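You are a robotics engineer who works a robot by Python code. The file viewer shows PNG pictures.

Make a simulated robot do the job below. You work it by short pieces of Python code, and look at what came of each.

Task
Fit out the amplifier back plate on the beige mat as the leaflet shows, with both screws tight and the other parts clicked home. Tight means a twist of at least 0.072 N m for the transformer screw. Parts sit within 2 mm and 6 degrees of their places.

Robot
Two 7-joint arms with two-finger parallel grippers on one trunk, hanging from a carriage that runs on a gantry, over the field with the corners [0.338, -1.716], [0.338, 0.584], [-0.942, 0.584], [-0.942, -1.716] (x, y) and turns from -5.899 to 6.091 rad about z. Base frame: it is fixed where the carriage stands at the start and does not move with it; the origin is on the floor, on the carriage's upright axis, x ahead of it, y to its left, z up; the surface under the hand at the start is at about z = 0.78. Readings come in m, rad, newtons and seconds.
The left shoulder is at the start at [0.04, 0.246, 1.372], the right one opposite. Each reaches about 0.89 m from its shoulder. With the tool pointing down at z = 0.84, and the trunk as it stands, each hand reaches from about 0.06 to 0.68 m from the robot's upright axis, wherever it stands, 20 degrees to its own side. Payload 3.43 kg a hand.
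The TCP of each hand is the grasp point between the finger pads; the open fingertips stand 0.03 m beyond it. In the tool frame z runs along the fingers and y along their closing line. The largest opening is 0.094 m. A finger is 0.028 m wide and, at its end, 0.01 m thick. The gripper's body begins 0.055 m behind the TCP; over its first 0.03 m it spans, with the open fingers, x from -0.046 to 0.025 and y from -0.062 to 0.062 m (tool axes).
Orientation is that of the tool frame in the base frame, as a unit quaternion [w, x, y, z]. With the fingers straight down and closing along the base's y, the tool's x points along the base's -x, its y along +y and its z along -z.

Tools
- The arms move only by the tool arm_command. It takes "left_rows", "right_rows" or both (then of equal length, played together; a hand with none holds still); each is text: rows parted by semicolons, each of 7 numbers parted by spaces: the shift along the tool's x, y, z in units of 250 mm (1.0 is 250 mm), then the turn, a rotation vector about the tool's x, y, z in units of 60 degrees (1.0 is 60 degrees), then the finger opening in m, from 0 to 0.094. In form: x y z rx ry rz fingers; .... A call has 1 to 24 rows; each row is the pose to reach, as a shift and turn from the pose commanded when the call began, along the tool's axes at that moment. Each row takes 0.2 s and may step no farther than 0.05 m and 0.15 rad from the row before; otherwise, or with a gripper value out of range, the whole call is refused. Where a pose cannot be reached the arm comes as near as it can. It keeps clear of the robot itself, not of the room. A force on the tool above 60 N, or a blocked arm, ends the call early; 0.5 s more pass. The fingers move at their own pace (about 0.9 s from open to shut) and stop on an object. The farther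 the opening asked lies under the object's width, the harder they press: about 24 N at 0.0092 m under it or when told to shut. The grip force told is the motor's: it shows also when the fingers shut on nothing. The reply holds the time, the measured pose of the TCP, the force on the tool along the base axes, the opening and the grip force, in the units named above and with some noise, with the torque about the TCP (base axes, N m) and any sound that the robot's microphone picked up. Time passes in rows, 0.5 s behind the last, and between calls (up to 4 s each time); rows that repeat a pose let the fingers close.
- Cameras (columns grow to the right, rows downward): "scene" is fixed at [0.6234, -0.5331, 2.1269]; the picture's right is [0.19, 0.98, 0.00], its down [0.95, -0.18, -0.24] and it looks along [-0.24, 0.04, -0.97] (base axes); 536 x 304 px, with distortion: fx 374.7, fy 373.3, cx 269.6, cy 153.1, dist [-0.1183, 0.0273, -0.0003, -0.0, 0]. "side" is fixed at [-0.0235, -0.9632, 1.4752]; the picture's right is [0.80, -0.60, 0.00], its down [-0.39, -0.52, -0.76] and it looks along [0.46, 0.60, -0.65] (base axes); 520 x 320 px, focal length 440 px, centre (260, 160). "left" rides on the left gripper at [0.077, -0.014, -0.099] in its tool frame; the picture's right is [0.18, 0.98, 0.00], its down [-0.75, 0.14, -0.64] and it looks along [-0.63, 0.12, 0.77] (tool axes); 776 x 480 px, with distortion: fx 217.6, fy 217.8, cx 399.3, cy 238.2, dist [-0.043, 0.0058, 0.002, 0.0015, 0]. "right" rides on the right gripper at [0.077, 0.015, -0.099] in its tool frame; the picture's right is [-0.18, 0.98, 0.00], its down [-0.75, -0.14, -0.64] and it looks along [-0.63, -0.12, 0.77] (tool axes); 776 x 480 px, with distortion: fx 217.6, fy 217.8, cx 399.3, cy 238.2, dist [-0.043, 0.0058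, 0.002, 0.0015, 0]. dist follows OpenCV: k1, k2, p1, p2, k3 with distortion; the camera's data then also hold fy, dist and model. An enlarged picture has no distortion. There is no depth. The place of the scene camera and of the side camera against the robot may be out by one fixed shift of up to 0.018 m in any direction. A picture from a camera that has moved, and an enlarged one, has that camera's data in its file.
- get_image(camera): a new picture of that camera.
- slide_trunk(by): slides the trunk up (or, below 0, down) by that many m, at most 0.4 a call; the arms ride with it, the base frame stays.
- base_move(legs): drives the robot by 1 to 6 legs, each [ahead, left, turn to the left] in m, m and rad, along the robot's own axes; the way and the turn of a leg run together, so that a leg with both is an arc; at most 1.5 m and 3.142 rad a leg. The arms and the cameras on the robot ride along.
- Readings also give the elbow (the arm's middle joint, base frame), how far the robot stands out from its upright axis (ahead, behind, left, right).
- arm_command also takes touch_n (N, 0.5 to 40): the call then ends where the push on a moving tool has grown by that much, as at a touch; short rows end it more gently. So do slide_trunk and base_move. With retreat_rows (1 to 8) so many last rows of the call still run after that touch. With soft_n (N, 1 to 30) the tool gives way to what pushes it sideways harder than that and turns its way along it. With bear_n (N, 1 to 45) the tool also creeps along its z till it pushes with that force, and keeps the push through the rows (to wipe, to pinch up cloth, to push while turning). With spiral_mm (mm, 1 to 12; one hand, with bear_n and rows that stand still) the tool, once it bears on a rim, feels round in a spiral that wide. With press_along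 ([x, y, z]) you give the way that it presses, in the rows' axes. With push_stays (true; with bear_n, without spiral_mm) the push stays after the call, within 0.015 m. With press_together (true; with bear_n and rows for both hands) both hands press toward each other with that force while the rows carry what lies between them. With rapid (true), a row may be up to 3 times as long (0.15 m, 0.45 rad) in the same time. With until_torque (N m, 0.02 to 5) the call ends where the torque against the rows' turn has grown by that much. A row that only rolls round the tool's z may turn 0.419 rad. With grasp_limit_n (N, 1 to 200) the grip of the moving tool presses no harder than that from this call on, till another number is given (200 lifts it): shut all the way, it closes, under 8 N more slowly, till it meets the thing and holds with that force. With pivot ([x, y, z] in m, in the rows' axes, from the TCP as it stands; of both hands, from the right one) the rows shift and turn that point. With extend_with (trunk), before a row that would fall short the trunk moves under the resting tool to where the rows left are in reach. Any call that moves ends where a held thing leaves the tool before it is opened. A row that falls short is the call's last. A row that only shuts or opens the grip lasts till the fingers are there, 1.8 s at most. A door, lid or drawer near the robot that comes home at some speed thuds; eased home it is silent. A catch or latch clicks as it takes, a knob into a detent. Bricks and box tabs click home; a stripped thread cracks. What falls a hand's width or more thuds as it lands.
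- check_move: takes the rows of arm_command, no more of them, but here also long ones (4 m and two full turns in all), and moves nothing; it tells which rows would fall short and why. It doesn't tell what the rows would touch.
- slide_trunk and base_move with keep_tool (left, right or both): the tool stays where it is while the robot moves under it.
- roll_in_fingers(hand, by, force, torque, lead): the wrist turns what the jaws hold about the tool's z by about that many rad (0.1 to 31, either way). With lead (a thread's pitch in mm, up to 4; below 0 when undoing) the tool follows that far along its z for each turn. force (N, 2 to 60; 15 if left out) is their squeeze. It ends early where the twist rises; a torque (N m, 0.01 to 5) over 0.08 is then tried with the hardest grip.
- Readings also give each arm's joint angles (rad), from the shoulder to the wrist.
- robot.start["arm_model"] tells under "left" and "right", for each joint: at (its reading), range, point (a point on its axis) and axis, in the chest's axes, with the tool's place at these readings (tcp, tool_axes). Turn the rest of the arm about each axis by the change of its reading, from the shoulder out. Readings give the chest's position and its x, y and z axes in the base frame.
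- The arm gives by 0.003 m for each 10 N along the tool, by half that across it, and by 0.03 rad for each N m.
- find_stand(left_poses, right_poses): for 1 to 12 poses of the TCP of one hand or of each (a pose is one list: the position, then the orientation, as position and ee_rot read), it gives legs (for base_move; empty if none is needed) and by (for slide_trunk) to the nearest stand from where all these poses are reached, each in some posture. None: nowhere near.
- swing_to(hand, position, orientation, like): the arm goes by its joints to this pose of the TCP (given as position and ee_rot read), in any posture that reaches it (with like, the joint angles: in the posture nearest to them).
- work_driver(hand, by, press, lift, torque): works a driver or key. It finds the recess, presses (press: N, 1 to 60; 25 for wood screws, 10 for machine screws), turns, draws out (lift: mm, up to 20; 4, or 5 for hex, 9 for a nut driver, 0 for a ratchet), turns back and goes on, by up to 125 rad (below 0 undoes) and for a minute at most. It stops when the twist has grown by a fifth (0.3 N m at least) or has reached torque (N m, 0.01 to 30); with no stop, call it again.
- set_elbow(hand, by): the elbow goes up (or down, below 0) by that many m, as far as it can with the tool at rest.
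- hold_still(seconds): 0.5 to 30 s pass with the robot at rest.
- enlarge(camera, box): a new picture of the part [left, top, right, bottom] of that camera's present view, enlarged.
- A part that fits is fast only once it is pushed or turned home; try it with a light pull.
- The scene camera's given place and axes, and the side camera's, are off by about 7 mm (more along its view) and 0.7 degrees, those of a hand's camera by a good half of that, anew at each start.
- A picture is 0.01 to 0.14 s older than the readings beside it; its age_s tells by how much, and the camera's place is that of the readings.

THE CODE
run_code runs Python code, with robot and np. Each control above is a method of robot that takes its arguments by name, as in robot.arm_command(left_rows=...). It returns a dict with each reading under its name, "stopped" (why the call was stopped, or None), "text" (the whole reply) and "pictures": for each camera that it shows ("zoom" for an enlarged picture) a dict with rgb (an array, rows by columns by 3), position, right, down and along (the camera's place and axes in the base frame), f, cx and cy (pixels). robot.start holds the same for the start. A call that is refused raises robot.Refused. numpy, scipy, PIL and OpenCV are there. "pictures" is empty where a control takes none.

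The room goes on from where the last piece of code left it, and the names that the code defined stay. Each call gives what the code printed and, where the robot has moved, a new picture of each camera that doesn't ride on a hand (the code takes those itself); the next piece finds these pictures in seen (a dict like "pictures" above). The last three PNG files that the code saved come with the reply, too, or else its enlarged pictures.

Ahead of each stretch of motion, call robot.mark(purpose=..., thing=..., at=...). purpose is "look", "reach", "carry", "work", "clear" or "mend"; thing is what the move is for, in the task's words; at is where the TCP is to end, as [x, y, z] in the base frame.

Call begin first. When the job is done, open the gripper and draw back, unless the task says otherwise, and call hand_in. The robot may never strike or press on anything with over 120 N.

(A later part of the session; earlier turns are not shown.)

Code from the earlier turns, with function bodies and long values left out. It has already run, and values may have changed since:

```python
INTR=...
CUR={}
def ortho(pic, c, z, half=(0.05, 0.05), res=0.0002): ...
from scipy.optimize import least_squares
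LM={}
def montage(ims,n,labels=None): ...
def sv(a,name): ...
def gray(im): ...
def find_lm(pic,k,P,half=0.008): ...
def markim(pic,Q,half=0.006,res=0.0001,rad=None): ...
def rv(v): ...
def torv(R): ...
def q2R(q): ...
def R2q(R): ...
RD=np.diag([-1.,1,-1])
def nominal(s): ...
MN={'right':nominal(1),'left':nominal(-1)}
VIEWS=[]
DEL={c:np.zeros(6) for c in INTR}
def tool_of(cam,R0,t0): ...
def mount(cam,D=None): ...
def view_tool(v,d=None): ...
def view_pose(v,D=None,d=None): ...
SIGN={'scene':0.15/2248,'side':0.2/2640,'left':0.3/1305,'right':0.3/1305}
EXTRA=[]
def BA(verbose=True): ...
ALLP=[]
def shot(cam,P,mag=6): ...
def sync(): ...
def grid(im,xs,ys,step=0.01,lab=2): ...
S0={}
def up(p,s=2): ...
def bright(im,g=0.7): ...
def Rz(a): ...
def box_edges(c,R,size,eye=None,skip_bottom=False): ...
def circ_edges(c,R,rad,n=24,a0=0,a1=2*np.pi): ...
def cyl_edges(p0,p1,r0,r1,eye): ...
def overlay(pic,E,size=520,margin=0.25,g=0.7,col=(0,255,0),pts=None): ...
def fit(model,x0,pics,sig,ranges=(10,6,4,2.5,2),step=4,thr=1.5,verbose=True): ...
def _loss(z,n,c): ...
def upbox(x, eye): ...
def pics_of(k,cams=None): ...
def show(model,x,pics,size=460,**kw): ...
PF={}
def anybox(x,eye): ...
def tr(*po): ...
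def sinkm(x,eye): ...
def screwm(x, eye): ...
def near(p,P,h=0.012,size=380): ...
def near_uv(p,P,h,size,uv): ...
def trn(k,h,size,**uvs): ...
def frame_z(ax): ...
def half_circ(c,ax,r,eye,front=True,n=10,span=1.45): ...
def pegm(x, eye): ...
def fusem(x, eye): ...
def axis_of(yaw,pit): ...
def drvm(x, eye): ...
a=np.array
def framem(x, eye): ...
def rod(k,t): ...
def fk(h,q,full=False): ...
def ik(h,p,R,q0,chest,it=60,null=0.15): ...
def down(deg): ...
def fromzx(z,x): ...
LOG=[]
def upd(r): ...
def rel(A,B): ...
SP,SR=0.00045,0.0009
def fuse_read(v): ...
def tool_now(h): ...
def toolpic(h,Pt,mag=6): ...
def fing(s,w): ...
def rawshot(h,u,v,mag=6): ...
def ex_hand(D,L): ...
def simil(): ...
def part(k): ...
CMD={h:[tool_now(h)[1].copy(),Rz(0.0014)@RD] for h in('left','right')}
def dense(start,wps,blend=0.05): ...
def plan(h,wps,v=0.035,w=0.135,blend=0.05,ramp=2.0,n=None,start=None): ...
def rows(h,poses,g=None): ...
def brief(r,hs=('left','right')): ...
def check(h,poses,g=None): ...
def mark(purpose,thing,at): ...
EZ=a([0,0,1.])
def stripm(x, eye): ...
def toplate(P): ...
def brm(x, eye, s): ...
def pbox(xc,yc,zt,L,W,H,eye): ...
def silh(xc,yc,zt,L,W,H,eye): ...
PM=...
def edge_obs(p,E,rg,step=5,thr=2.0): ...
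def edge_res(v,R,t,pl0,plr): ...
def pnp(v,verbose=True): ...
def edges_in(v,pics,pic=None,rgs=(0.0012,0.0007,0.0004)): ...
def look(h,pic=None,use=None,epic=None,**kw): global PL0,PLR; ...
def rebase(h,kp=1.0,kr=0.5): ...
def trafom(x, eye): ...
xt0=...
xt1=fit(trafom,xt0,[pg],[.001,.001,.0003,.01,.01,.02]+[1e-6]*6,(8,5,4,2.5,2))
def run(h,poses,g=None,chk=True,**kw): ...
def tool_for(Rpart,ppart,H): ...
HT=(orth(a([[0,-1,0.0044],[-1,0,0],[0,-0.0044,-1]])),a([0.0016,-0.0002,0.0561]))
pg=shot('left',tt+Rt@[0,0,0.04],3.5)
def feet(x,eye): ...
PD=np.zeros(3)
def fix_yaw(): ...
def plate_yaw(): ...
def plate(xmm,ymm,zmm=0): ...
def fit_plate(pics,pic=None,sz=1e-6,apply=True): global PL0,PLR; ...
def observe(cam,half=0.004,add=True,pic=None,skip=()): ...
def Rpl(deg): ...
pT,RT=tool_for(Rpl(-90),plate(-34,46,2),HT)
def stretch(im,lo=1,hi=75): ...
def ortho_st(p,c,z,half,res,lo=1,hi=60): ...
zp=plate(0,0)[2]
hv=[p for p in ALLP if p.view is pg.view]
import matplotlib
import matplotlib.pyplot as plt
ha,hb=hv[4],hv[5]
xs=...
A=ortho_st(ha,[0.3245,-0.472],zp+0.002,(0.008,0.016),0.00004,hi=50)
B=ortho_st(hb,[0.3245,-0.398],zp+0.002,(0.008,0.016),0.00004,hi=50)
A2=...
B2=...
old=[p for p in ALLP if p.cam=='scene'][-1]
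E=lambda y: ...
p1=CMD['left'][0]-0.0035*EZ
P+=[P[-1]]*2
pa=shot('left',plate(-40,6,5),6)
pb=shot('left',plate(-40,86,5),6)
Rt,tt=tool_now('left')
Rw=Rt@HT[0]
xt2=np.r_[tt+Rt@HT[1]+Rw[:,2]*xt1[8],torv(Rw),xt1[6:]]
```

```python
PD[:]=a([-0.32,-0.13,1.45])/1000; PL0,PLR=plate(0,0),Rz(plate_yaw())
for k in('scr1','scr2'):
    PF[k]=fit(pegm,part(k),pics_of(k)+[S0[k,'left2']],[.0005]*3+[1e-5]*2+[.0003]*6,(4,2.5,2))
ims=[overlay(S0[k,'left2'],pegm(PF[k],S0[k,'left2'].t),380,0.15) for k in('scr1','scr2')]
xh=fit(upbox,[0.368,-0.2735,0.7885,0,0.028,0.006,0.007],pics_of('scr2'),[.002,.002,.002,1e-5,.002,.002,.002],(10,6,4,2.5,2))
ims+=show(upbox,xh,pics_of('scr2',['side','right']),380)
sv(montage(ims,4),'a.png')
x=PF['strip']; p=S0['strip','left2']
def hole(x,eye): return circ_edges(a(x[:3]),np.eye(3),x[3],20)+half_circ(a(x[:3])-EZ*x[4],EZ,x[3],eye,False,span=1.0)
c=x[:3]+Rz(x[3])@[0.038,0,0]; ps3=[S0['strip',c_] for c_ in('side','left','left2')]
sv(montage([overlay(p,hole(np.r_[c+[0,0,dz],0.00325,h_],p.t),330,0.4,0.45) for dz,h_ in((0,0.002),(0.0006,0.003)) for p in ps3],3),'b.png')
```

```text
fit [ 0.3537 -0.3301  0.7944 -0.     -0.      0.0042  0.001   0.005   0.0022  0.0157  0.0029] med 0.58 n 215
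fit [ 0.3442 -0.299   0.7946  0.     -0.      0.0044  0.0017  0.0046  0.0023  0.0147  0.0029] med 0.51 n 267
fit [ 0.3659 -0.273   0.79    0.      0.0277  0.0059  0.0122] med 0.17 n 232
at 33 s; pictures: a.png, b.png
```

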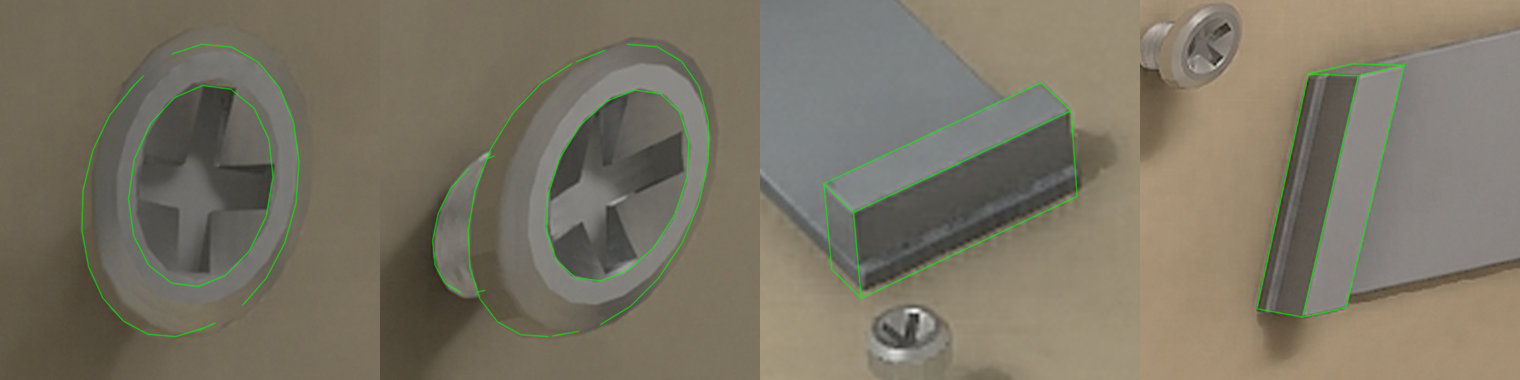

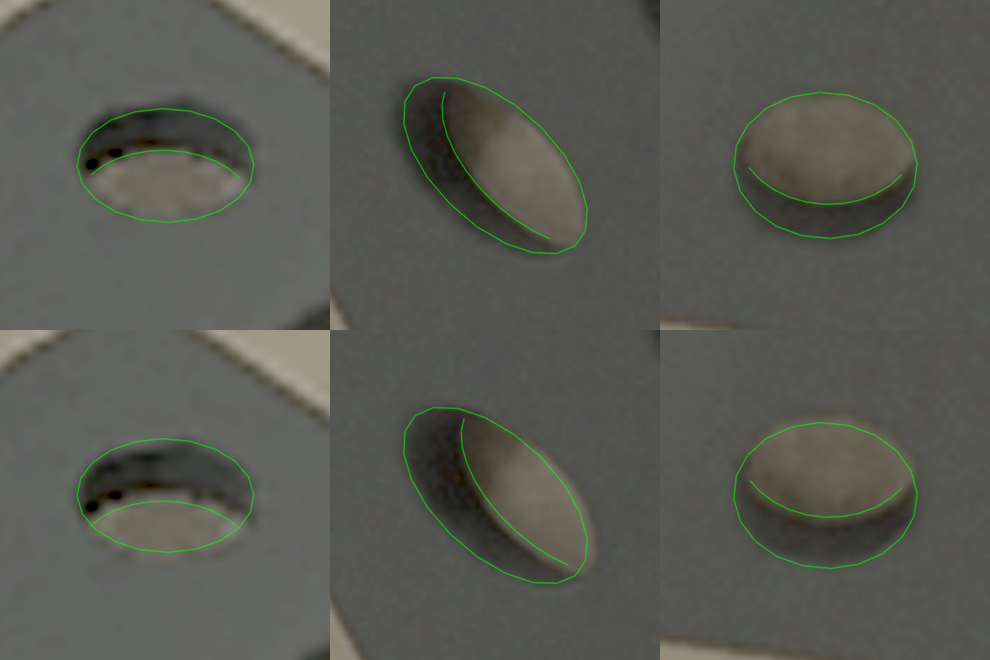

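```python
from scipy.sparse import lil_matrix
def BA(verbose=True):
    cams=list(INTR); ks=list(LM)
    V=[]
    for v in VIEWS:
        if not v['obs']: continue
        if V and v['cam'] in MN and any(w['cam']==v['cam'] and np.linalg.norm(w['t0']-v['t0'])<0.002 for w in V): continue
        V.append(v)
    hv=[v for v in V if v['cam'] in MN]
    x0=np.concatenate([DEL[c] for c in cams]+[LM[k] for k in ks]+[v['d'] for v in hv]); ng=24+3*len(ks)
    def un(x):
        D={c:x[6*i:6*i+6] for i,c in enumerate(cams)}
        L={k:x[24+3*i:27+3*i] for i,k in enumerate(ks)}
        d={id(v):x[ng+6*i:ng+6*i+6] for i,v in enumerate(hv)}; return D,L,d
    own=[]
    def res(x,split=False):
        D,L,d=un(x); r=[]; per=[]; own.clear()
        for v in V:
            R,t=view_pose(v,D[v['cam']],d.get(id(v))); q=(a([L[k] for k in v['obs']])-t)@R; o=a(list(v['obs'].values()))
            sg=np.maximum(SIGN[v['cam']],a([[0.00025 if k[0]=='H' else 0.00004] for k in v['obs']])/q[:,2:3])
            e=((q[:,:2]/q[:,2:3]-o)/sg).ravel(); per.append(round(float(np.sqrt(np.mean(e**2))),1))
            if id(v) in d: e=np.r_[e,d[id(v)][:3]/SR,d[id(v)][3:]/SP]
            r.append(e); own.extend([[i for i,w in enumerate(hv) if w is v]]*len(e))
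        for c in cams:
            s=(0.006,0.004) if c in MN else (0.008,0.008); r+= [D[c][:3]/s[0],D[c][3:]/s[1]]
        for g in 'FGPHS':
            zz=a([L[k][2] for k in ks if k[0]==g]); r.append((zz-zz.mean())/0.00003)
        for e in EXTRA: r.append(np.atleast_1d(e(D,L)))
        return per if split else np.concatenate(r)
    n=len(res(x0)); S=lil_matrix((n,len(x0)),dtype=int); S[:,:ng]=1
    for j,o in enumerate(own):
        for i in o: S[j,ng+6*i:ng+6*i+6]=1
    from scipy.optimize._numdiff import approx_derivative, group_columns
    S=S.tocsr(); grp=group_columns(S)
    s=least_squares(res,x0,jac=lambda x:approx_derivative(res,x,method='2-point',abs_step=1e-7,sparsity=(S,grp)).toarray(),x_scale=0.001,loss='soft_l1',f_scale=2.0)
    D,L,d=un(s.x); DEL.update({c:D[c].copy() for c in cams}); LM.update({k:L[k].copy() for k in ks})
    for v in hv: v['d']=d[id(v)].copy()
    C=np.sqrt(np.diag(np.linalg.inv(s.jac.T@s.jac))); Ds,Ls,_=un(C)
    global PL0,PLR
    PL0,PLR=plate(0,0),Rz(plate_yaw())
    for v in VIEWS:
        if v['cam'] in MN and not any(v is w for w in hv): v['edges']=None; pnp(v,False)
    sync()
    if verbose:
        print('rms',res(s.x,True))
        for c in cams: print(c,np.round(D[c]*1000,2),'+-',np.round(Ds[c]*1000,1))
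        print({k:np.round(L[k]*1000,2).tolist() for k in ks}); print(np.round(Ls['F2']*1000,2))
        if verbose>1:
            for v in hv: print(v['cam'],np.round(v['d']*1000,1),np.round(v['diff']*1000,1))
BA(2)
gview=S0['trafo','left2'].view
xa=fit(trafom,np.r_[part('trafo')[:3],0,0,part('trafo')[3],xt0[6:]],pics_of('trafo'),[.001]*3+[1e-5,1e-5,.02]+[.0005]*6,(4,2.5,2))
xb=fit(trafom,xa,pics_of('trafo')+[S0['trafo','left2']],[.001]*3+[1e-5,1e-5,.02]+[.0005]*6,(4,2.5,2))
print(view_tool(gview)[1],tool_now('left')[1],plate(0,0))
for l in LOG[1:]:
    p,R=fk('left',a(l['left_joint angles'])); print(l['time'],a(l['chest position'])+Rz(0.0014)@p,l['left_position'])
```

```text
rms [0.7, 0.2, 0.3, 0.3, 0.3, 0.3, 0.2, 0.3, 0.2, 0.2, 0.0, 0.1, 0.2, 0.2, 0.2]
scene [ 0.97 -7.36 -4.66 -2.33  1.19  3.76] +- [2.5 1.5 0.6 2.1 3.4 0.9]
side [-0.1   0.83  0.99 -4.84  7.71  3.44] +- [0.7 0.6 0.5 0.6 0.7 0.7]
left [ 1.17  6.91  3.47  0.66 -0.82  5.93] +- [0.8 0.5 0.4 0.1 0.2 0.4]
right [-3.77  0.27  7.47  0.2  -1.46 -2.61] +- [0.8 0.7 0.4 0.1 0.2 0.4]
{'F1': [284.86, -592.09, 784.71], 'F2': [284.88, -370.16, 784.71], 'F3': [446.79, -370.21, 784.71], 'F4': [446.88, -592.27, 784.72], 'H1': [331.82, -473.1, 795.32], 'H2': [331.79, -397.19, 795.32], 'H3': [411.88, -561.08, 795.32], 'G1': [292.85, -673.19, 783.69], 'G2': [292.86, -639.14, 783.69], 'G3': [312.85, -639.15, 783.7], 'G4': [312.86, -673.19, 783.69], 'S1': [299.8, -222.27, 793.34], 'S2': [299.8, -196.31, 793.34], 'P1': [509.87, -392.2, 783.69], 'P2': [535.87, -392.23, 783.71], 'P3': [535.84, -450.21, 783.7], 'b1': [24.23, 39.46, -64.53], 'b2': [24.23, 21.65, -64.54], 'c1': [13.61, 0.91, 29.67]}
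[0.2  0.19 0.47]
left [ 0.  -0.5  0.2  0.9 -0.1 -0.1] [0.  1.1 0.4]
right [-0.6 -0.1 -0.5  0.4 -0.4  0.1] [0.3 0.3 0.3]
left [ 0.9  0.8  0.6 -1.3  0.5  0.1] [ 0.2  0.5 -1.3]
right [0.4 0.  1.1 0.7 0.2 0. ] [-0.2 -1.7 -1.3]
left [ 0.3 -0.1  0.3 -0.   1.1 -0.3] [-0.1 -0.2 -0.5]
left [-0.2 -0.2 -0.7  0.3 -0.2  0.8] [ 1.1 -0.7 -1.3]
left [-0.1  0.5 -0.1 -0.5 -0.  -0.5] [ 1.9  0.4 -1.8]
left [-0.   0.1 -0.2  0.3 -0.2 -0. ] [ 0.1 -0.5 -1.1]
left [-0.  -0.  -0.1  0.1 -0.1 -0. ] [ 0.1 -0.8  0.3]
left [0.3 0.  0.6 0.1 0.1 0. ] [-0.2 -0.2 -0.6]
left [-0.1 -0.  -1.  -0.2 -0.3  0.6] [ 1.3 -0.3 -0.6]
left [ 0.4  0.2 -0.7 -0.8 -0.  -0.1] [-0.4 -0.6 -0.9]
left [-0.8  0.2  0.2 -0.3 -0.1 -0.3] [ 1.1 -1.2 -1.4]
fit [ 0.5248 -0.259   0.8288 -0.      0.      0.1848  0.0587  0.0274  0.049   0.0919  0.0198  0.003 ] med 0.32 n 1002
fit [ 0.5247 -0.259   0.8288 -0.      0.      0.1848  0.0586  0.0274  0.0489  0.0918  0.0197  0.003 ] med 0.28 n 1395
[ 0.5245 -0.257   0.8361] [ 0.333  -0.4352  0.8548] [ 0.3655 -0.4813  0.7953]
5.8 [ 0.4436 -0.3266  0.8353] [0.4443, -0.3274, 0.8358]
8.3 [ 0.4429 -0.328   0.8099] [0.4428, -0.3274, 0.8094]
10.3 [ 0.4428 -0.3278  0.8099] [0.4426, -0.3278, 0.8095]
13.9 [ 0.3302 -0.436   0.8394] [0.3308, -0.4366, 0.8398]
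15.8 [ 0.3331 -0.4356  0.8326] [0.3328, -0.436, 0.8332]
17.9 [ 0.3314 -0.4343  0.826 ] [0.3316, -0.4339, 0.8254]
18.6 [ 0.331 -0.435  0.826] [0.3316, -0.4339, 0.8254]
21.9 [ 0.5242 -0.2576  0.8363] [0.5245, -0.257, 0.8364]
23.1 [ 0.5242 -0.2579  0.8364] [0.5246, -0.257, 0.8366]
27.4 [ 0.3344 -0.4336  0.867 ] [0.3341, -0.4332, 0.8661]
28.4 [ 0.3339 -0.4351  0.8601] [0.3351, -0.4351, 0.8605]
30.8 [ 0.3326 -0.4357  0.8558] [0.3325, -0.4356, 0.8561]
31.8 [ 0.3327 -0.4357  0.8556] [0.3326, -0.4356, 0.8559]
33.1 [ 0.3326 -0.4364  0.8557] [0.3326, -0.4356, 0.8558]
at 33 s; pictures: none, as the robot has not moved
```

```python
PDs=PD.copy(); PD[:]=0; PL0,PLR=plate(0,0),Rz(plate_yaw())
xs2=fit(stripm,PF['strip'],pics_of('strip')+[S0['strip','left2']],[.001,.001,.001,.02,.001,.001,.001],(4,2.5,2))
def plb(x,e): return pbox(*x,e)
def pls(x,e):
    E=pbox(*x,e); zt=PL0[2]+x[2]/1000
    return [q if q is not None and min(q[0][2],q[1][2])<zt-1e-4 else None for q in E]
s6=[.5,.5,.7,.5,.5,.7]
FM={}
FM['fh']=fit(plb,[-5,-52,4,13,39,3.5],pics_of('fh',['side','right']),s6,(3,2.5,2))
FM['post1']=fit(plb,[34,-45.1,24.2,8.1,8.5,24],pics_of('post1',['scene','side','right']),s6,(3,2.5,2))
FM['post2']=fit(plb,[34,61.1,24.2,8.1,8.5,24],pics_of('post2',['scene','side','right']),s6,(3,2.5,2))
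FM['ssock']=fit(plb,[-44,-80,5.3,26,20,5],pics_of('ssock',['side','right']),s6,(3,2.5,2))
FM['tsock']=fit(plb,[-44,-36,5.3,32,36,5],pics_of('tsock',['side','right']),s6,(2.5,2))
FM['hsock']=fit(plb,[50.6,8,6.3,24.5,66,6],pics_of('hsock',['scene','side','right']),s6,(2.5,2))
for k in('sw','cover','clip'):
    x=fit(upbox,part(k),pics_of(k,['scene','side','right'] if k!='cover' else ['scene','side']),[.001]*3+[.02]+[.001]*3,(4,2.5,2)); print(k,x[2]-x[6]); PF[k]=x
PF['fuse']=fit(fusem,part('fuse'),pics_of('fuse')+[S0['fuse','left2']],[.001]*3+[.05,1e-5,.001,.0005],(4,2.5,2))
for k in('scr1','scr2'):
    PF[k]=fit(pegm,np.r_[part(k)[:5],0.00435,0.001,0.0048,0.0022,0.0149,0.0029],pics_of(k)+[S0[k,'left2']],[.0005]*3+[1e-5]*2+[.0003]*6,(6,4,2.5,2))
PD[:]=PDs; PL0,PLR=plate(0,0),Rz(plate_yaw())
sv(montage([overlay(S0[k,c],pegm(PF[k],S0[k,c].t),380,0.15) for k in('scr1','scr2') for c in('left2','side')],4),'a.png')
```

```text
fit [ 0.443  -0.3267  0.782   0.1004  0.092   0.02    0.0021] med 0.24 n 643
fit [ -5.0722 -51.9852   3.975   13.0058  38.9724   3.41  ] med 0.17 n 245
fit [ 34.0469 -45.1592  24.0667   8.1424   8.5126  23.9624] med 0.07 n 141
fit [34.005  61.1829 24.1015  8.0992  8.5758 23.863 ] med 0.22 n 140
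fit [-44.058  -79.962    5.086   25.9169  19.9421   4.8753] med 0.18 n 249
fit [-44.0063 -35.9825   5.1472  31.8845  35.9456   4.9005] med 0.02 n 306
fit [50.5014  7.9871  6.1608 23.9342 65.9486  5.8628] med 0.02 n 453
fit [ 0.3725 -0.6348  0.7941  0.6626  0.0138  0.0198  0.0143] med 0.24 n 229
sw 0.7797740638799944
fit [ 0.52   -0.7014  0.7938 -0.4464  0.0439  0.0178  0.0147] med 0.22 n 220
cover 0.7790738168282175
fit [ 0.4156 -0.6928  0.7932 -0.0071  0.0158  0.0323  0.0141] med 0.24 n 279
clip 0.7790180367418225
fit [ 0.4285 -0.2469  0.7824  0.9475  0.      0.0316  0.0029] med 0.24 n 343
fit [ 0.3536 -0.3298  0.7951 -0.     -0.      0.0042  0.0015  0.0051  0.0022  0.0147  0.0027] med 0.57 n 221
fit [ 0.3442 -0.2984  0.7948 -0.      0.      0.0045  0.0019  0.0043  0.0024  0.0145  0.0029] med 0.28 n 265
at 33 s; pictures: a.png
```

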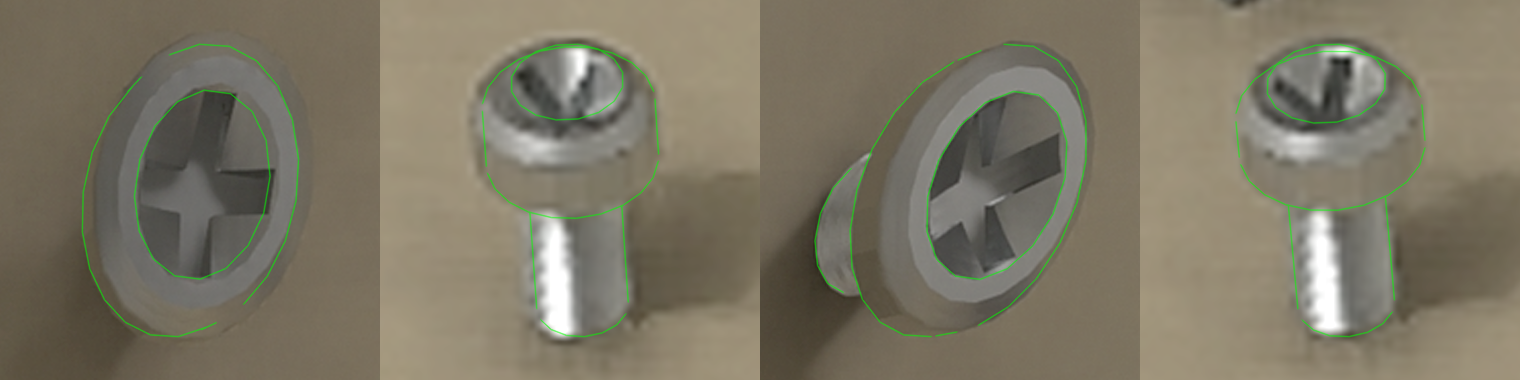

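```python
ZT=0.7795
PM['post1']=((34,-45.1,12),lambda e:silh(34.03,-45.16,24.1,8.1,8.55,23.95,e)); PM['post2']=((34,61.2,12),lambda e:silh(34.0,61.17,24.1,8.1,8.55,23.95,e))
PM['fh']=((-5,-52,3),lambda e:pbox(-5.07,-52,4,13,39,3.6,e))
PM['ssock']=((-44,-80,3),lambda e:pbox(*FM['ssock'],e)); PM['tsock']=((-44,-36,3),lambda e:pbox(*FM['tsock'],e)); PM['hsock']=((50.5,8,3),lambda e:pbox(*FM['hsock'],e))
Rt,tt=tool_now('left'); p0=CMD['left'][0]+[-0.0008,0,0.0045]; R0=RT
mark('clear','transformer',p0)
r=run('left',[(p0,R0)]*2,0.074)
s2=PF['scr2'][:3]; Rg=down(0); pg_=s2-Rg@[-0.0085,0,0.0252]; print(pg_)
mark('reach','first transformer screw',pg_)
P=plan('left',[(p0+0.05*EZ,R0,0.015),(pg_+0.075*EZ,Rg,0.03),(pg_+0.012*EZ,Rg)],v=0.03,ramp=3.5); print(len(P))
g=[0.074 if p[1]<p0[1]+0.02 else 0.018 for p,R in P]
print([np.round(p-p0,3).tolist() for p,R in P[:7]])
r=run('left',P,g)
v=look('left',pic='a.png'); sv(CUR['left']['rgb'],'b.png')
observe('scene'); sv(bright(up(shot('scene',plate(-34,46,20)))),'c.png')
```

```text
stopped: None | time: 34.0 | left_position: [0.3307, -0.4345, 0.8549] | left_ee_rot: [-0.001, 0.002, 1.0, 0.001] | left_wrist_force: [0.0, -0.9, 0.6] | left_wrist_torque: [0.0, -0.01, 0.02] | left_grip_width: 0.0739 | left_grip_force: 0.1 | left_joint angles: [-0.054, 0.063, -0.602, 1.773, 0.182, -1.698, 0.417] | left_elbow: [0.0269, -0.2432, 1.0316] | left joints allow a turn about the tool's z of: [3.316, -3.316] | chest position: [-0.02, -0.4924, 1.3715]
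[ 0.3357 -0.2985  0.82  ]
12
[[0.0, 0.0, 0.004], [0.0, 0.0, 0.016], [0.0, 0.0, 0.035], [0.0, 0.018, 0.049], [0.001, 0.045, 0.047], [0.001, 0.073, 0.046], [0.002, 0.1, 0.044]]
stopped: None | time: 36.8 | left_position: [0.3323, -0.2985, 0.8309] | left_ee_rot: [0.001, 0.004, 1.0, 0.002] | left_wrist_force: [-0.4, 0.0, -0.1] | left_wrist_torque: [-0.02, -0.02, -0.01] | left_grip_width: 0.018 | left_grip_force: 0.0 | left_joint angles: [-0.213, 0.061, -0.216, 1.841, 0.164, -1.62, 0.052] | left_elbow: [-0.0218, -0.2323, 1.0349] | left joints allow a turn about the tool's z of: [4.189, -3.84] | chest position: [-0.0201, -0.4925, 1.3716]
left {'F2': [0.7, -0.9], 'S1': [0.62, -0.65], 'S2': [0.64, -0.61]}
pnp d [ 0.21 -0.1  -0.44  0.41  0.43 -0.28] sd [0.85 0.9  0.41 0.05 0.08 0.08] res {'F2': 0.2, 'S1': 0.4, 'S2': 0.2}
tool [ 0.3337 -0.2984  0.8305] plate [-31.51 182.95  35.23] rot vs down [ 0.0047 -0.0026 -0.0071] | vs CMD [-2.    0.04 -1.49] [ 4.7 -2.6 -7.1]
at 37 s; pictures: scene, side, a.png, b.png, c.png
```

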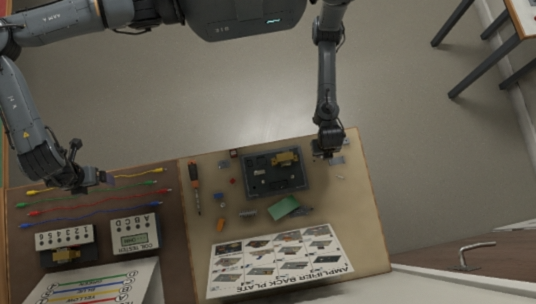

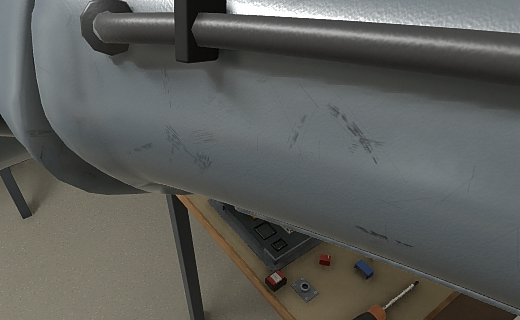

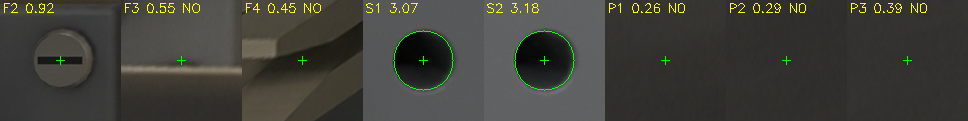

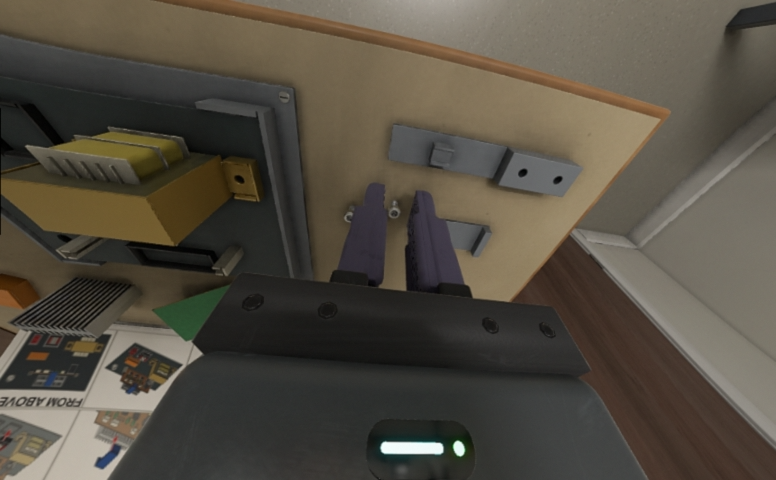

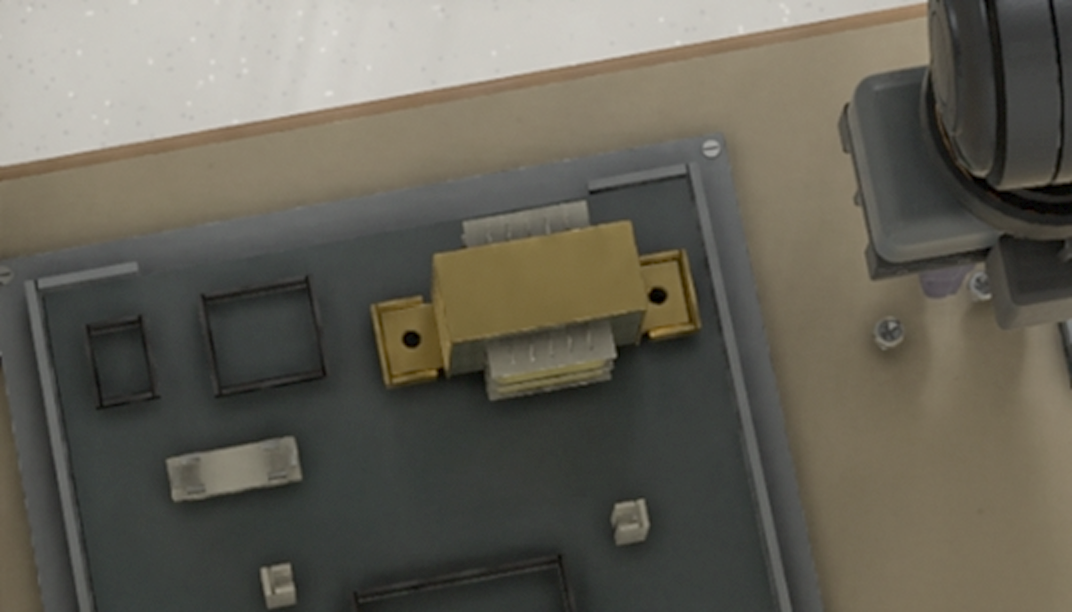

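```python
S0['scr2','left3']=shot('left',s2); S0['scr1','left3']=shot('left',PF['scr1'][:3])
pb=shot('left',plate(-34,84,5),6); ptr=shot('left',plate(-34,55,25),3.2); psc=ALLP[-5] if ALLP[-5].cam=='scene' else [p for p in ALLP if p.cam=='scene'][-1]
fit_plate({'br2':pb,'post2':shot('left',plate(*PM['post2'][0]),6),'post1':shot('left',plate(*PM['post1'][0]),6)},pic='b.png')
def tr_vis(x,eye):
    E=trafom(x,eye); n=len(E)-30; R=rv(x[3:6]); e=R.T@(eye-x[:3])
    for i,s in enumerate((-1,1)):
        E[n+15*i:n+15*i+3]=[None]*3
        if s*e[0]<0.029-0.006/0.048*e[2]: E[n+15*i+3:n+15*i+15]=[None]*12
    return E
xT=fit(tr_vis,np.r_[plate(-34.3,46,52.2),0,0,-np.pi/2-0.005,xa[6:]],[ptr,pb,psc],[.0007]*3+[.003,.003,.01]+[1e-6]*6,(5,4,2.5,2))
print(toplate(xT[:3]),[toplate(xT[:3]+rv(xT[3:6])@[s*0.038,0,-xT[8]+0.0012]) for s in(1,-1)])
def headm(x,eye): # top xyz, tilt, r, chamfer, h, rs, l, rin, rtop
    return pegm(x,eye)+circ_edges(a(x[:3]),frame_z(rv([x[3],x[4],0])[:,2]),x[11],16)
xs2=fit(headm,np.r_[s2,0,0,0.0045,0.001,0.0046,0.0023,0.015,0.0029,0.0036],[S0['scr2',c] for c in('left2','left3','side','right')],[.0005]*3+[1e-5]*2+[.0002,.0001,.0002,.0002,.0002,.0002,.0002],(4,2.5,2))
Rt,tt=tool_now('left'); print(Rt.T@(xs2[:3]-tt))
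sv(montage([overlay(S0['scr2',c],headm(xs2,S0['scr2',c].t),400,0.3) for c in('left2','left3')]+[overlay(ptr,tr_vis(xT,ptr.t),400,0.05),overlay(pb,tr_vis(xT,pb.t)+circ_edges(plate(-34,84,0.15),np.eye(3),0.0026),400,0.3,0.5,pts=[plate(-38,80,0),plate(-30,88,4)])],4),'a.png')
```

```text
plate moved by [-0.09  0.17 -2.07 -0.  ]
PD [-0.41  0.04 -0.62]
fit [ 0.3306 -0.4351  0.8484  0.0005 -0.0025 -1.5815  0.0587  0.0274  0.049   0.0919  0.0198  0.003 ] med 0.27 n 506
[-34.8853  46.05    53.1077] [array([-35.185 ,   7.9914,   5.3884]), array([-34.4082,  83.9874,   5.2934])]
fit [ 0.3442 -0.2984  0.7947  0.      0.      0.0045  0.0011  0.0043  0.0024  0.0144  0.0029  0.0037] med 0.25 n 462
[-0.0104 -0.0001  0.0359]
at 37 s; pictures: b.png, a.png
```

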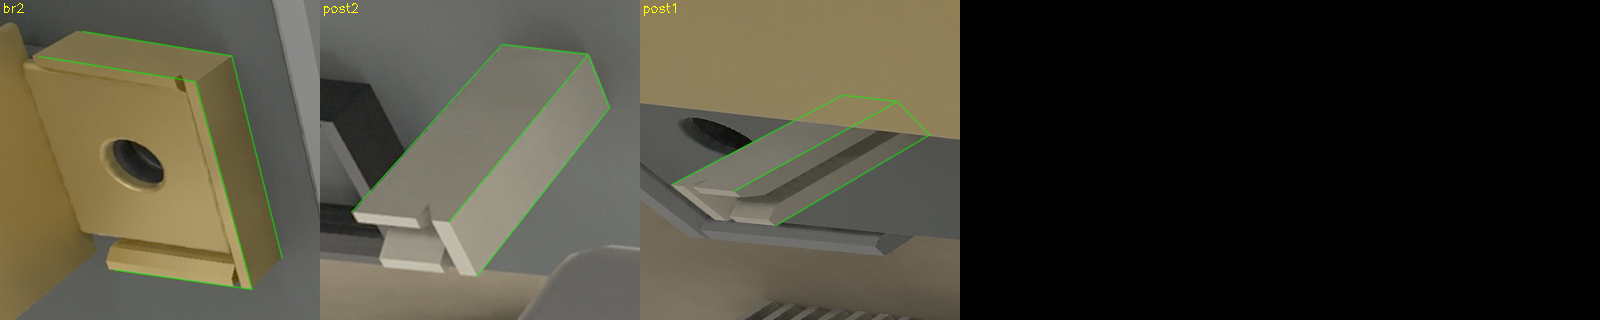

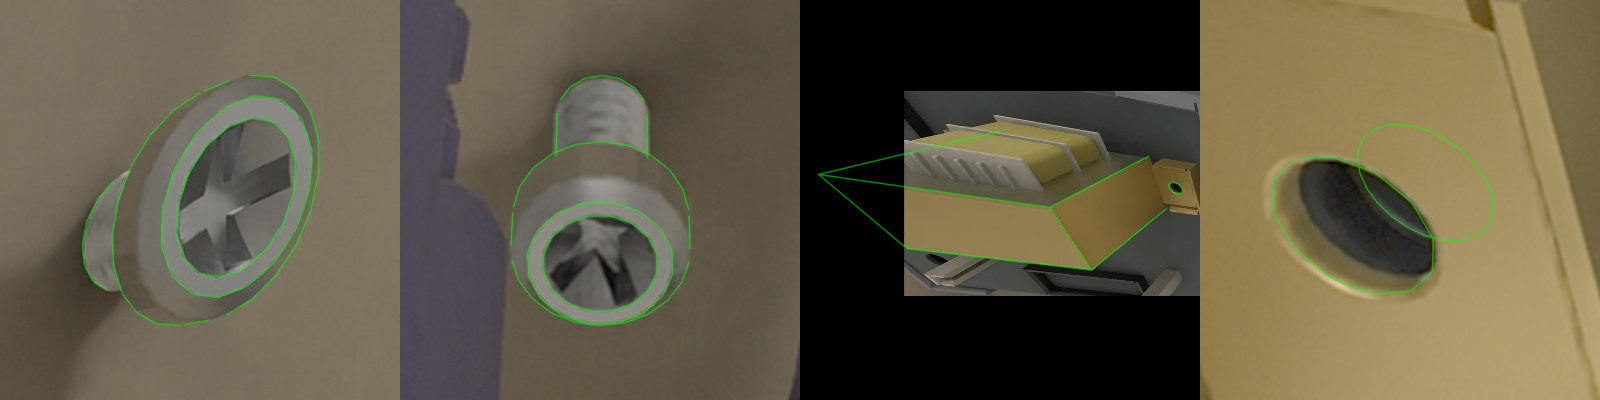

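```python
rebase('left',0.8,0.6)
s2=xs2[:3]; pg_=s2-Rg@[-0.0085,0,0.0257]
r=run('left',plan('left',[(pg_,Rg)],v=0.004,ramp=1.5),0.0135)
v=look('left'); p=shot('left',s2); Rt,tt=tool_now('left')
sfix=[.0005,.0005,1e-5,1e-5,1e-5]+[1e-6]*7
def headtop(x,eye):
    F=frame_z(rv([x[3],x[4],0])[:,2]); return circ_edges(a(x[:3]),F,x[11],16)+circ_edges(a(x[:3]),F,x[10],16)
x=fit(headm,xs2,[p],sfix,(4,2.5,2)); print(Rt.T@(x[:3]-tt))
sv(overlay(p,headm(x,p.t),500,0.9),'a.png')
```

```text
rebase [-2.    0.04 -1.49] [ 4.7 -2.6 -7.1]
stopped: None | time: 38.0 | left_position: [0.3361, -0.2998, 0.8228] | left_ee_rot: [-0.001, 0.001, 1.0, -0.002] | left_wrist_force: [-0.4, -1.5, -0.1] | left_wrist_torque: [-0.01, -0.01, 0.01] | left_grip_width: 0.0132 | left_grip_force: 0.1 | left_joint angles: [-0.204, 0.045, -0.204, 1.806, 0.161, -1.597, 0.045] | left_elbow: [-0.0179, -0.2349, 1.0334] | left joints allow a turn about the tool's z of: [4.189, -3.84] | chest position: [-0.0201, -0.4924, 1.3716]
left {'F2': [0.01, 0.46], 'S1': [0.06, 0.24], 'S2': [0.06, 0.19]}
pnp d [-0.06 -0.13  0.36  0.35  0.2  -0.47] sd [0.84 0.9  0.41 0.04 0.07 0.08] res {'F2': 0.2, 'S1': 0.2, 'S2': 0.0}
tool [ 0.3369 -0.299   0.8217] plate [-28.65 182.08  26.34] rot vs down [ 0.      0.0005 -0.001 ] | vs CMD [ 1.18 -0.66  1.3 ] [ 0.   0.5 -1. ]
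fit [ 0.3441 -0.2985  0.7947  0.     -0.      0.0045  0.0011  0.0043  0.0024  0.0144  0.0029  0.0037] med 0.3 n 101
[-0.0072  0.0006  0.027 ]
at 38 s; pictures: scene, side, a.png
```

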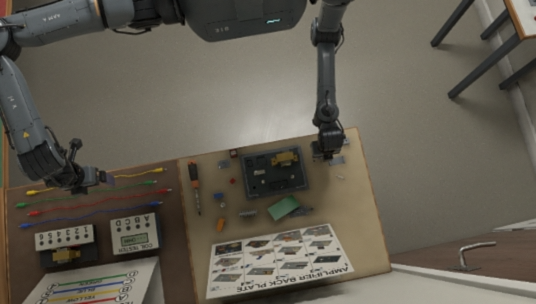

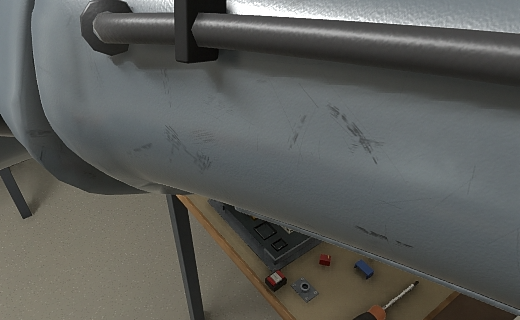

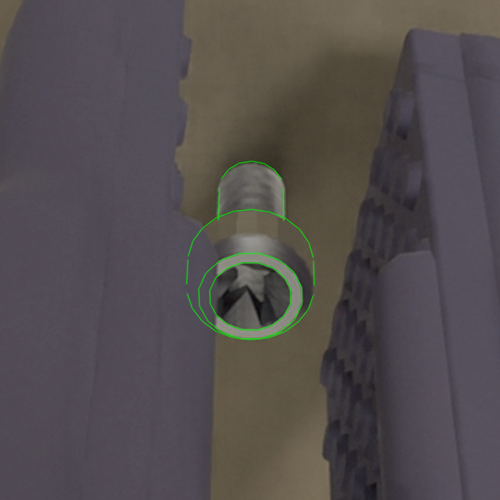

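```python
rebase('left',0.85,0.5)
r=run('left',plan('left',[(pg_,Rg)],n=3,ramp=1),0.0135)
v=look('left'); p=shot('left',s2); Rt,tt=tool_now('left')
x=fit(headm,xs2,[p],sfix,(4,2.5,2)); print(Rt.T@(x[:3]-tt))
sv(overlay(p,headm(x,p.t),400,0.9),'a.png')
```

```text
rebase [ 1.18 -0.66  1.3 ] [ 0.   0.5 -1. ]
stopped: None | time: 38.9 | left_position: [0.3356, -0.2973, 0.8214] | left_ee_rot: [-0.001, 0.001, 1.0, -0.002] | left_wrist_force: [-0.6, 0.0, 0.1] | left_wrist_torque: [-0.04, 0.0, 0.02] | left_grip_width: 0.0132 | left_grip_force: 0.0 | left_joint angles: [-0.208, 0.047, -0.202, 1.81, 0.161, -1.597, 0.044] | left_elbow: [-0.0203, -0.2373, 1.0313] | left joints allow a turn about the tool's z of: [4.189, -3.84] | chest position: [-0.0201, -0.4925, 1.3716]
left {'F2': [-0.05, 0.22], 'S1': [-0.07, 0.78], 'S2': [-0.05, 0.9]}
pnp d [-0.1  -0.03 -0.36  0.47 -0.86 -0.02] sd [0.84 0.9  0.41 0.04 0.07 0.08] res {'F2': 0.2, 'S1': 0.4, 'S2': 0.2}
tool [ 0.3364 -0.2986  0.8218] plate [-29.17 182.55  26.52] rot vs down [-0.0017 -0.0018 -0.0014] | vs CMD [ 0.67 -0.2   1.48] [-1.7 -1.8 -1.4]
fit [ 0.3442 -0.2984  0.7947  0.     -0.      0.0045  0.0011  0.0043  0.0024  0.0144  0.0029  0.0037] med 0.26 n 99
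[-0.0078  0.0003  0.0272]
at 39 s; pictures: scene, side, a.png
```

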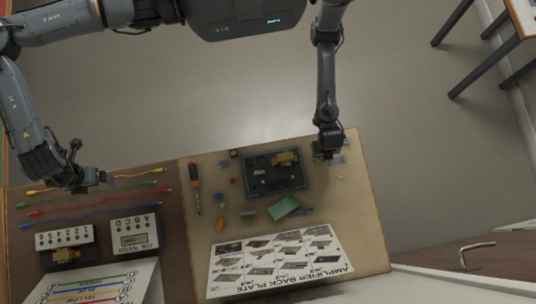

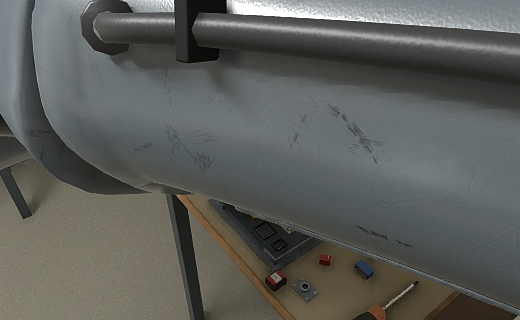

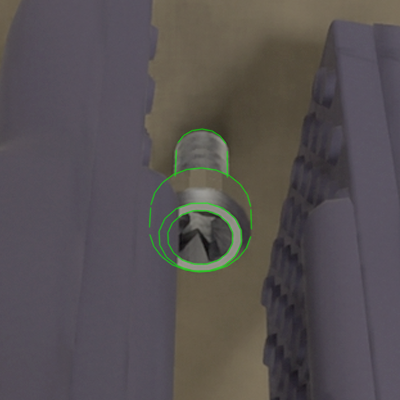

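```python
p1=pg_-0.0017*EZ
P=plan('left',[(p1,Rg)],n=2,ramp=1); P+=[P[-1]]*2
r=run('left',P,[0.0135]*3+[0.0],grasp_limit_n=7)
v=look('left'); p=shot('left',s2); Rt,tt=tool_now('left')
x=fit(headm,xs2,[p],[.0005,.0005,1e-5,.03,1e-5]+[1e-6]*7,(6,4,2.5,2)); print(Rt.T@(x[:3]-tt))
sv(overlay(p,headm(x,p.t),600,0.6),'a.png')
```

```text
stopped: None | time: 40.4 | left_position: [0.3356, -0.2971, 0.8192] | left_ee_rot: [-0.001, 0.001, 1.0, -0.002] | left_wrist_force: [0.0, -0.2, 0.6] | left_mean force: [0.02, -0.05, 0.0] | left_wrist_torque: [-0.01, 0.03, -0.03] | left_grip_width: 0.008 | left_grip_force: 17.0 | left_joint angles: [-0.208, 0.045, -0.199, 1.803, 0.161, -1.59, 0.042] | left_elbow: [-0.0203, -0.2373, 1.0313] | left joints allow a turn about the tool's z of: [4.189, -3.84] | chest position: [-0.0201, -0.4924, 1.3716]
left {'F2': [0.01, -0.34], 'S1': [0.05, -0.82], 'S2': [0.07, -0.87]}
pnp d [-0.19 -0.03  0.52  0.18 -0.03  0.02] sd [0.84 0.9  0.41 0.04 0.07 0.07] res {'F2': 0.2, 'S1': 0.2, 'S2': 0.2}
tool [ 0.3361 -0.2977  0.8189] plate [-29.44 183.4   23.54] rot vs down [-0.0001 -0.001  -0.0009] | vs CMD [0.39 0.65 0.2 ] [-0.1 -1.  -0.9]
fit [ 0.3442 -0.2977  0.7947 -0.0424 -0.      0.0045  0.0011  0.0043  0.0024  0.0144  0.0029  0.0037] med 0.25 n 55
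[-0.0081 -0.      0.0242]
at 40 s; pictures: scene, side, a.png
```

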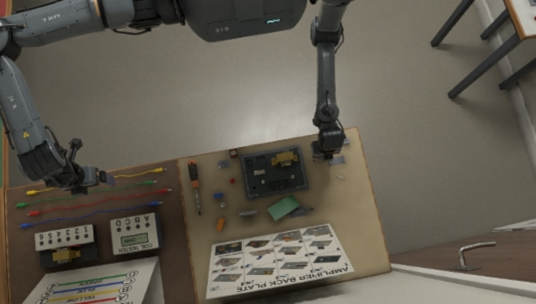

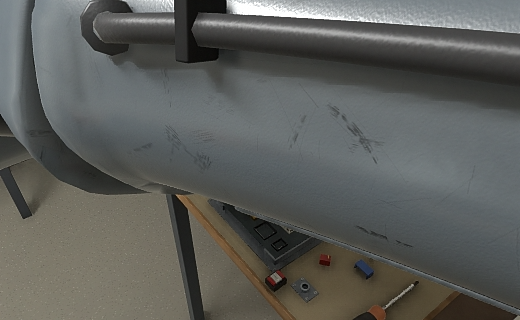

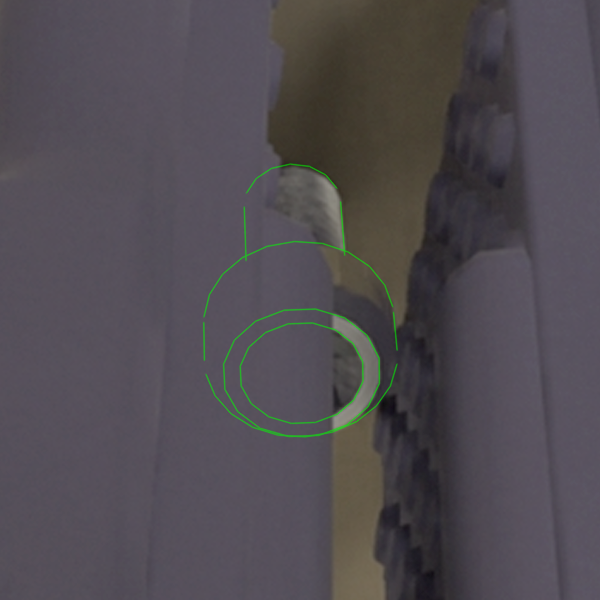

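```python
HS=a([-0.0081,0,0.0242+0.0152])  # screw tip in the tool
R90=Rpl(90)@RD
pH=plate(-34.4,8,0)-R90@HS
mark('carry','first transformer screw',pH)
p0,R0=CMD['left']; hov=pH+[0,-0.0015,0.013]
zt=0.912
P=plan('left',[(a([p0[0],p0[1],zt]),down(22),0.035),(a([hov[0],hov[1]-0.004,zt]),down(89),0.014),(hov+0.012*EZ,R90)],v=0.028,ramp=2.5)
P+=plan('left',[(hov,R90)],n=4,ramp=1,start=P[-1]); print(len(P))
print([np.round(toplate(p+R@HS)).tolist() for p,R in P])
r=run('left',P,0.0,grasp_limit_n=18)
v=look('left',pic='c.png'); Rt,tt=tool_now('left'); p=shot('left',tt+Rt@HS); sv(CUR['left']['rgb'],'b.png')
xs_=xs2.copy(); xs_[:3]=tt+Rt@[-0.0081,0,0.0242]
sv(overlay(p,headm(xs_,p.t)+circ_edges(plate(-34,8,0.15),np.eye(3),0.0026)+circ_edges(plate(-34,8,5.1),np.eye(3),0.003)+PM['br1'][1](p.t),800,0.15,0.55),'a.png')
```

```text
21
[[-22.0, 183.0, -11.0], [-22.0, 183.0, 5.0], [-22.0, 184.0, 30.0], [-22.0, 183.0, 56.0], [-23.0, 173.0, 72.0], [-24.0, 159.0, 77.0], [-25.0, 140.0, 77.0], [-26.0, 120.0, 77.0], [-27.0, 100.0, 77.0], [-29.0, 80.0, 77.0], [-30.0, 60.0, 77.0], [-31.0, 40.0, 77.0], [-33.0, 20.0, 77.0], [-34.0, 4.0, 71.0], [-34.0, 5.0, 46.0], [-34.0, 6.0, 30.0], [-34.0, 7.0, 25.0], [-34.0, 7.0, 23.0], [-34.0, 7.0, 19.0], [-34.0, 7.0, 15.0], [-34.0, 7.0, 13.0]]
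stopped: None | time: 45.0 | left_position: [0.3302, -0.4822, 0.848] | left_ee_rot: [-0.001, -0.705, 0.709, 0.0] | left_wrist_force: [0.2, 0.0, 0.0] | left_wrist_torque: [0.0, 0.01, 0.02] | left_grip_width: 0.0079 | left_grip_force: 17.5 | left_joint angles: [0.068, 0.033, -0.841, 1.642, 0.672, -1.691, 1.737] | left_elbow: [0.0627, -0.2586, 1.0369] | left joints allow a turn about the tool's z of: [4.538, -1.745] | chest position: [-0.02, -0.4925, 1.3716]
left {'P1': [1.21, 1.97], 'P2': [1.4, 1.98]}
pnp d [-0.3   0.38 -0.36 -0.01 -0.56 -0.59] sd [0.91 0.86 0.86 0.3  0.32 0.31] res {'P1': 0.2, 'P2': 0.1}
tool [ 0.3302 -0.4826  0.8478] plate [-35.22  -1.49  52.52] rot vs down [0.0021 0.002  1.5669] | vs CMD [-0.82  0.11  0.12] [ 0.1  2.6 -3.5]
at 45 s; pictures: scene, side, c.png, b.png, a.png
```

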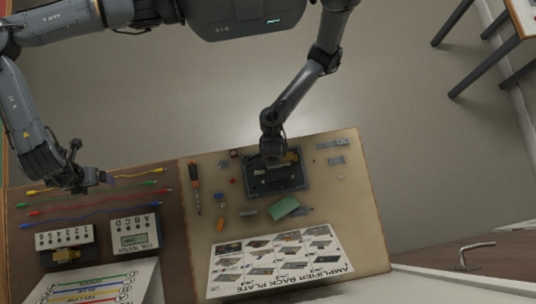

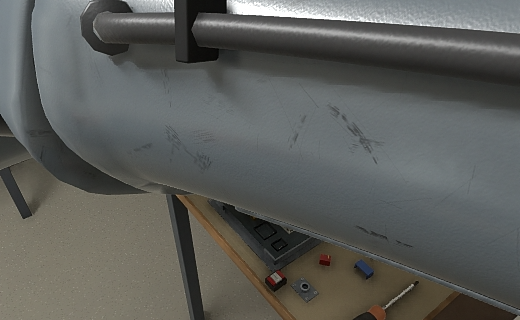

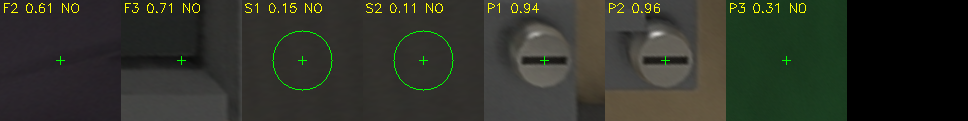

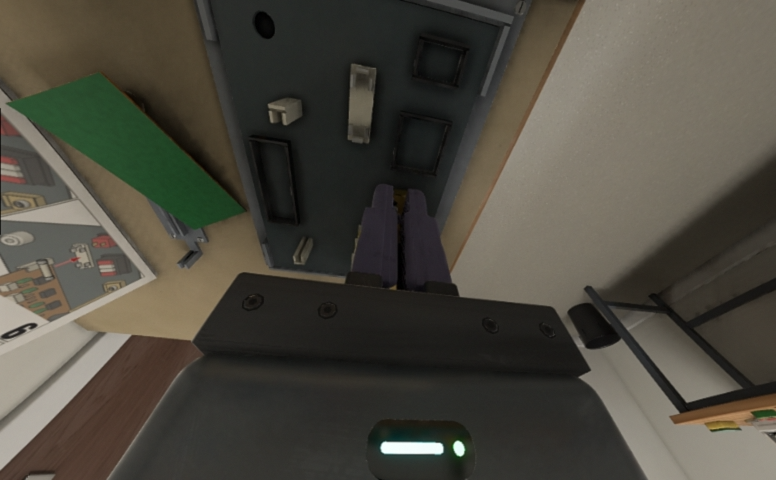

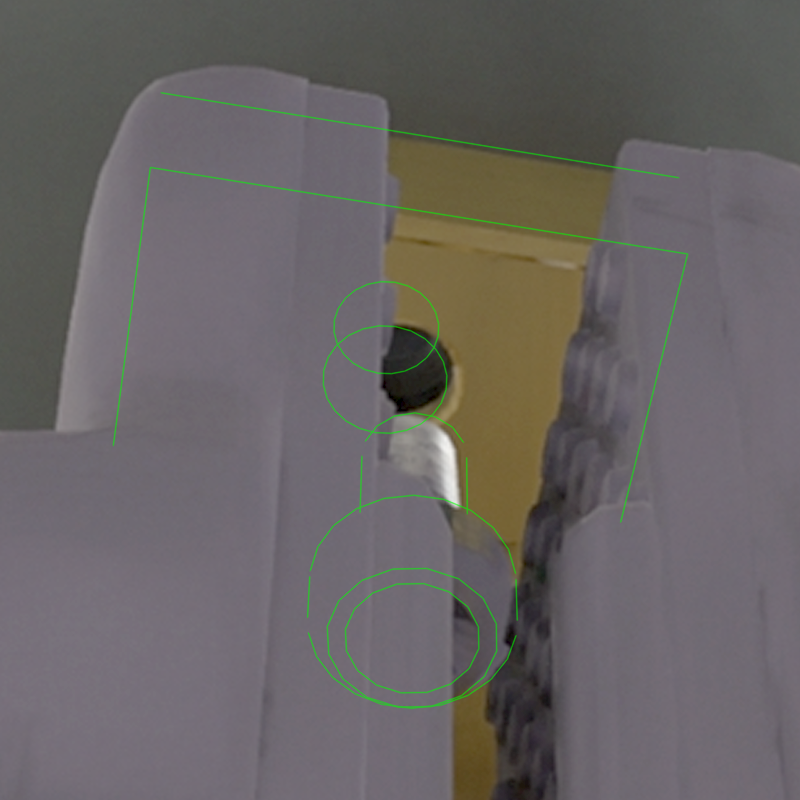

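```python
ALLL=tuple(k for k in LM)
USE90=('fh','post1','post2','ssock','gh','hsock')
v=look('left',use=USE90,epic='b.png',skip=ALLL); Rt,tt=tool_now('left'); p=shot('left',tt+Rt@HS)
def vis_side(E,h,ymin):
    # keep edges that the near finger does not hide
    Rt,tt=tool_now(h); e=mount(h)[1]; out=[]
    for q in E:
        if q is None: out.append(None); continue
        m=Rt.T@((q[0]+q[1])/2-tt); f=(0.014-m[0])/(e[0]-m[0]); w=m+f*(e-m); s=-np.sign(e[1])
        lim=ymin if w[2]>0.004 else ymin+0.0018
        out.append(q if s*w[1]>lim or w[2]>0.03 else None)
    return out
def held(x,eye):
    y=xs2.copy(); y[:5]=x; return [e if m is not None else None for e,m in zip(headm(y,eye),MASK)]
x0=np.r_[tt+Rt@[-0.0081,0,0.0242],0,-0.035]; y=xs2.copy(); y[:5]=x0; MASK=vis_side(headm(y,p.t),'left',-0.0034)
x=fit(held,x0,[p],[.0002,.0002,1e-5,.02,.02],(5,4,2.5,2),thr=1.0)
tip=x[:3]-rv([x[3],x[4],0])[:,2]*0.0152; print('tip tool',Rt.T@(tip-tt),'plate',toplate(tip))
def fhole(x,eye): return circ_edges(a(x[:3]),np.eye(3),x[3],8,np.radians(135),np.radians(235))
xh=fit(fhole,np.r_[plate(-34.7,8,5.1),0.0033],[p],[.0005,.0005,1e-5,1e-5],(6,4,2.5,2),thr=1); print(toplate(xh[:3]))
sv(overlay(p,held(x,p.t)+fhole(xh,0)+circ_edges(plate(-34,8,0.15),np.eye(3),0.0026)+circ_edges(plate(-34.7,8,3.6),np.eye(3),0.003)+PM['br1'][1](p.t)[:2],900,0.1,0.45,pts=[plate(-40,-3,0),plate(-28,-3,0),tt+Rt@[-0.012,0,0.024]]),'a.png')
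```

```text
left {}
pnp d [-0.38  0.3  -0.58  0.13 -0.7  -0.61] sd [0.65 0.85 0.32 0.05 0.05 0.09] res {}
tool [ 0.3304 -0.4828  0.8478] plate [-35.09  -1.63  52.5 ] rot vs down [0.0019 0.002  1.5666] | vs CMD [-0.69 -0.03  0.1 ] [-0.   2.5 -3.7]
fit [ 0.3303 -0.4746  0.8236  0.007  -0.0326] med 0.24 n 25
tip tool [-0.0083 -0.0005  0.0394] plate [-34.6178   6.6224  13.1082]
fit [ 0.3311 -0.4729  0.8004  0.0033] med 0.46 n 8
[-34.3231   8.1934   5.1   ]
at 45 s; pictures: b.png, a.png
```

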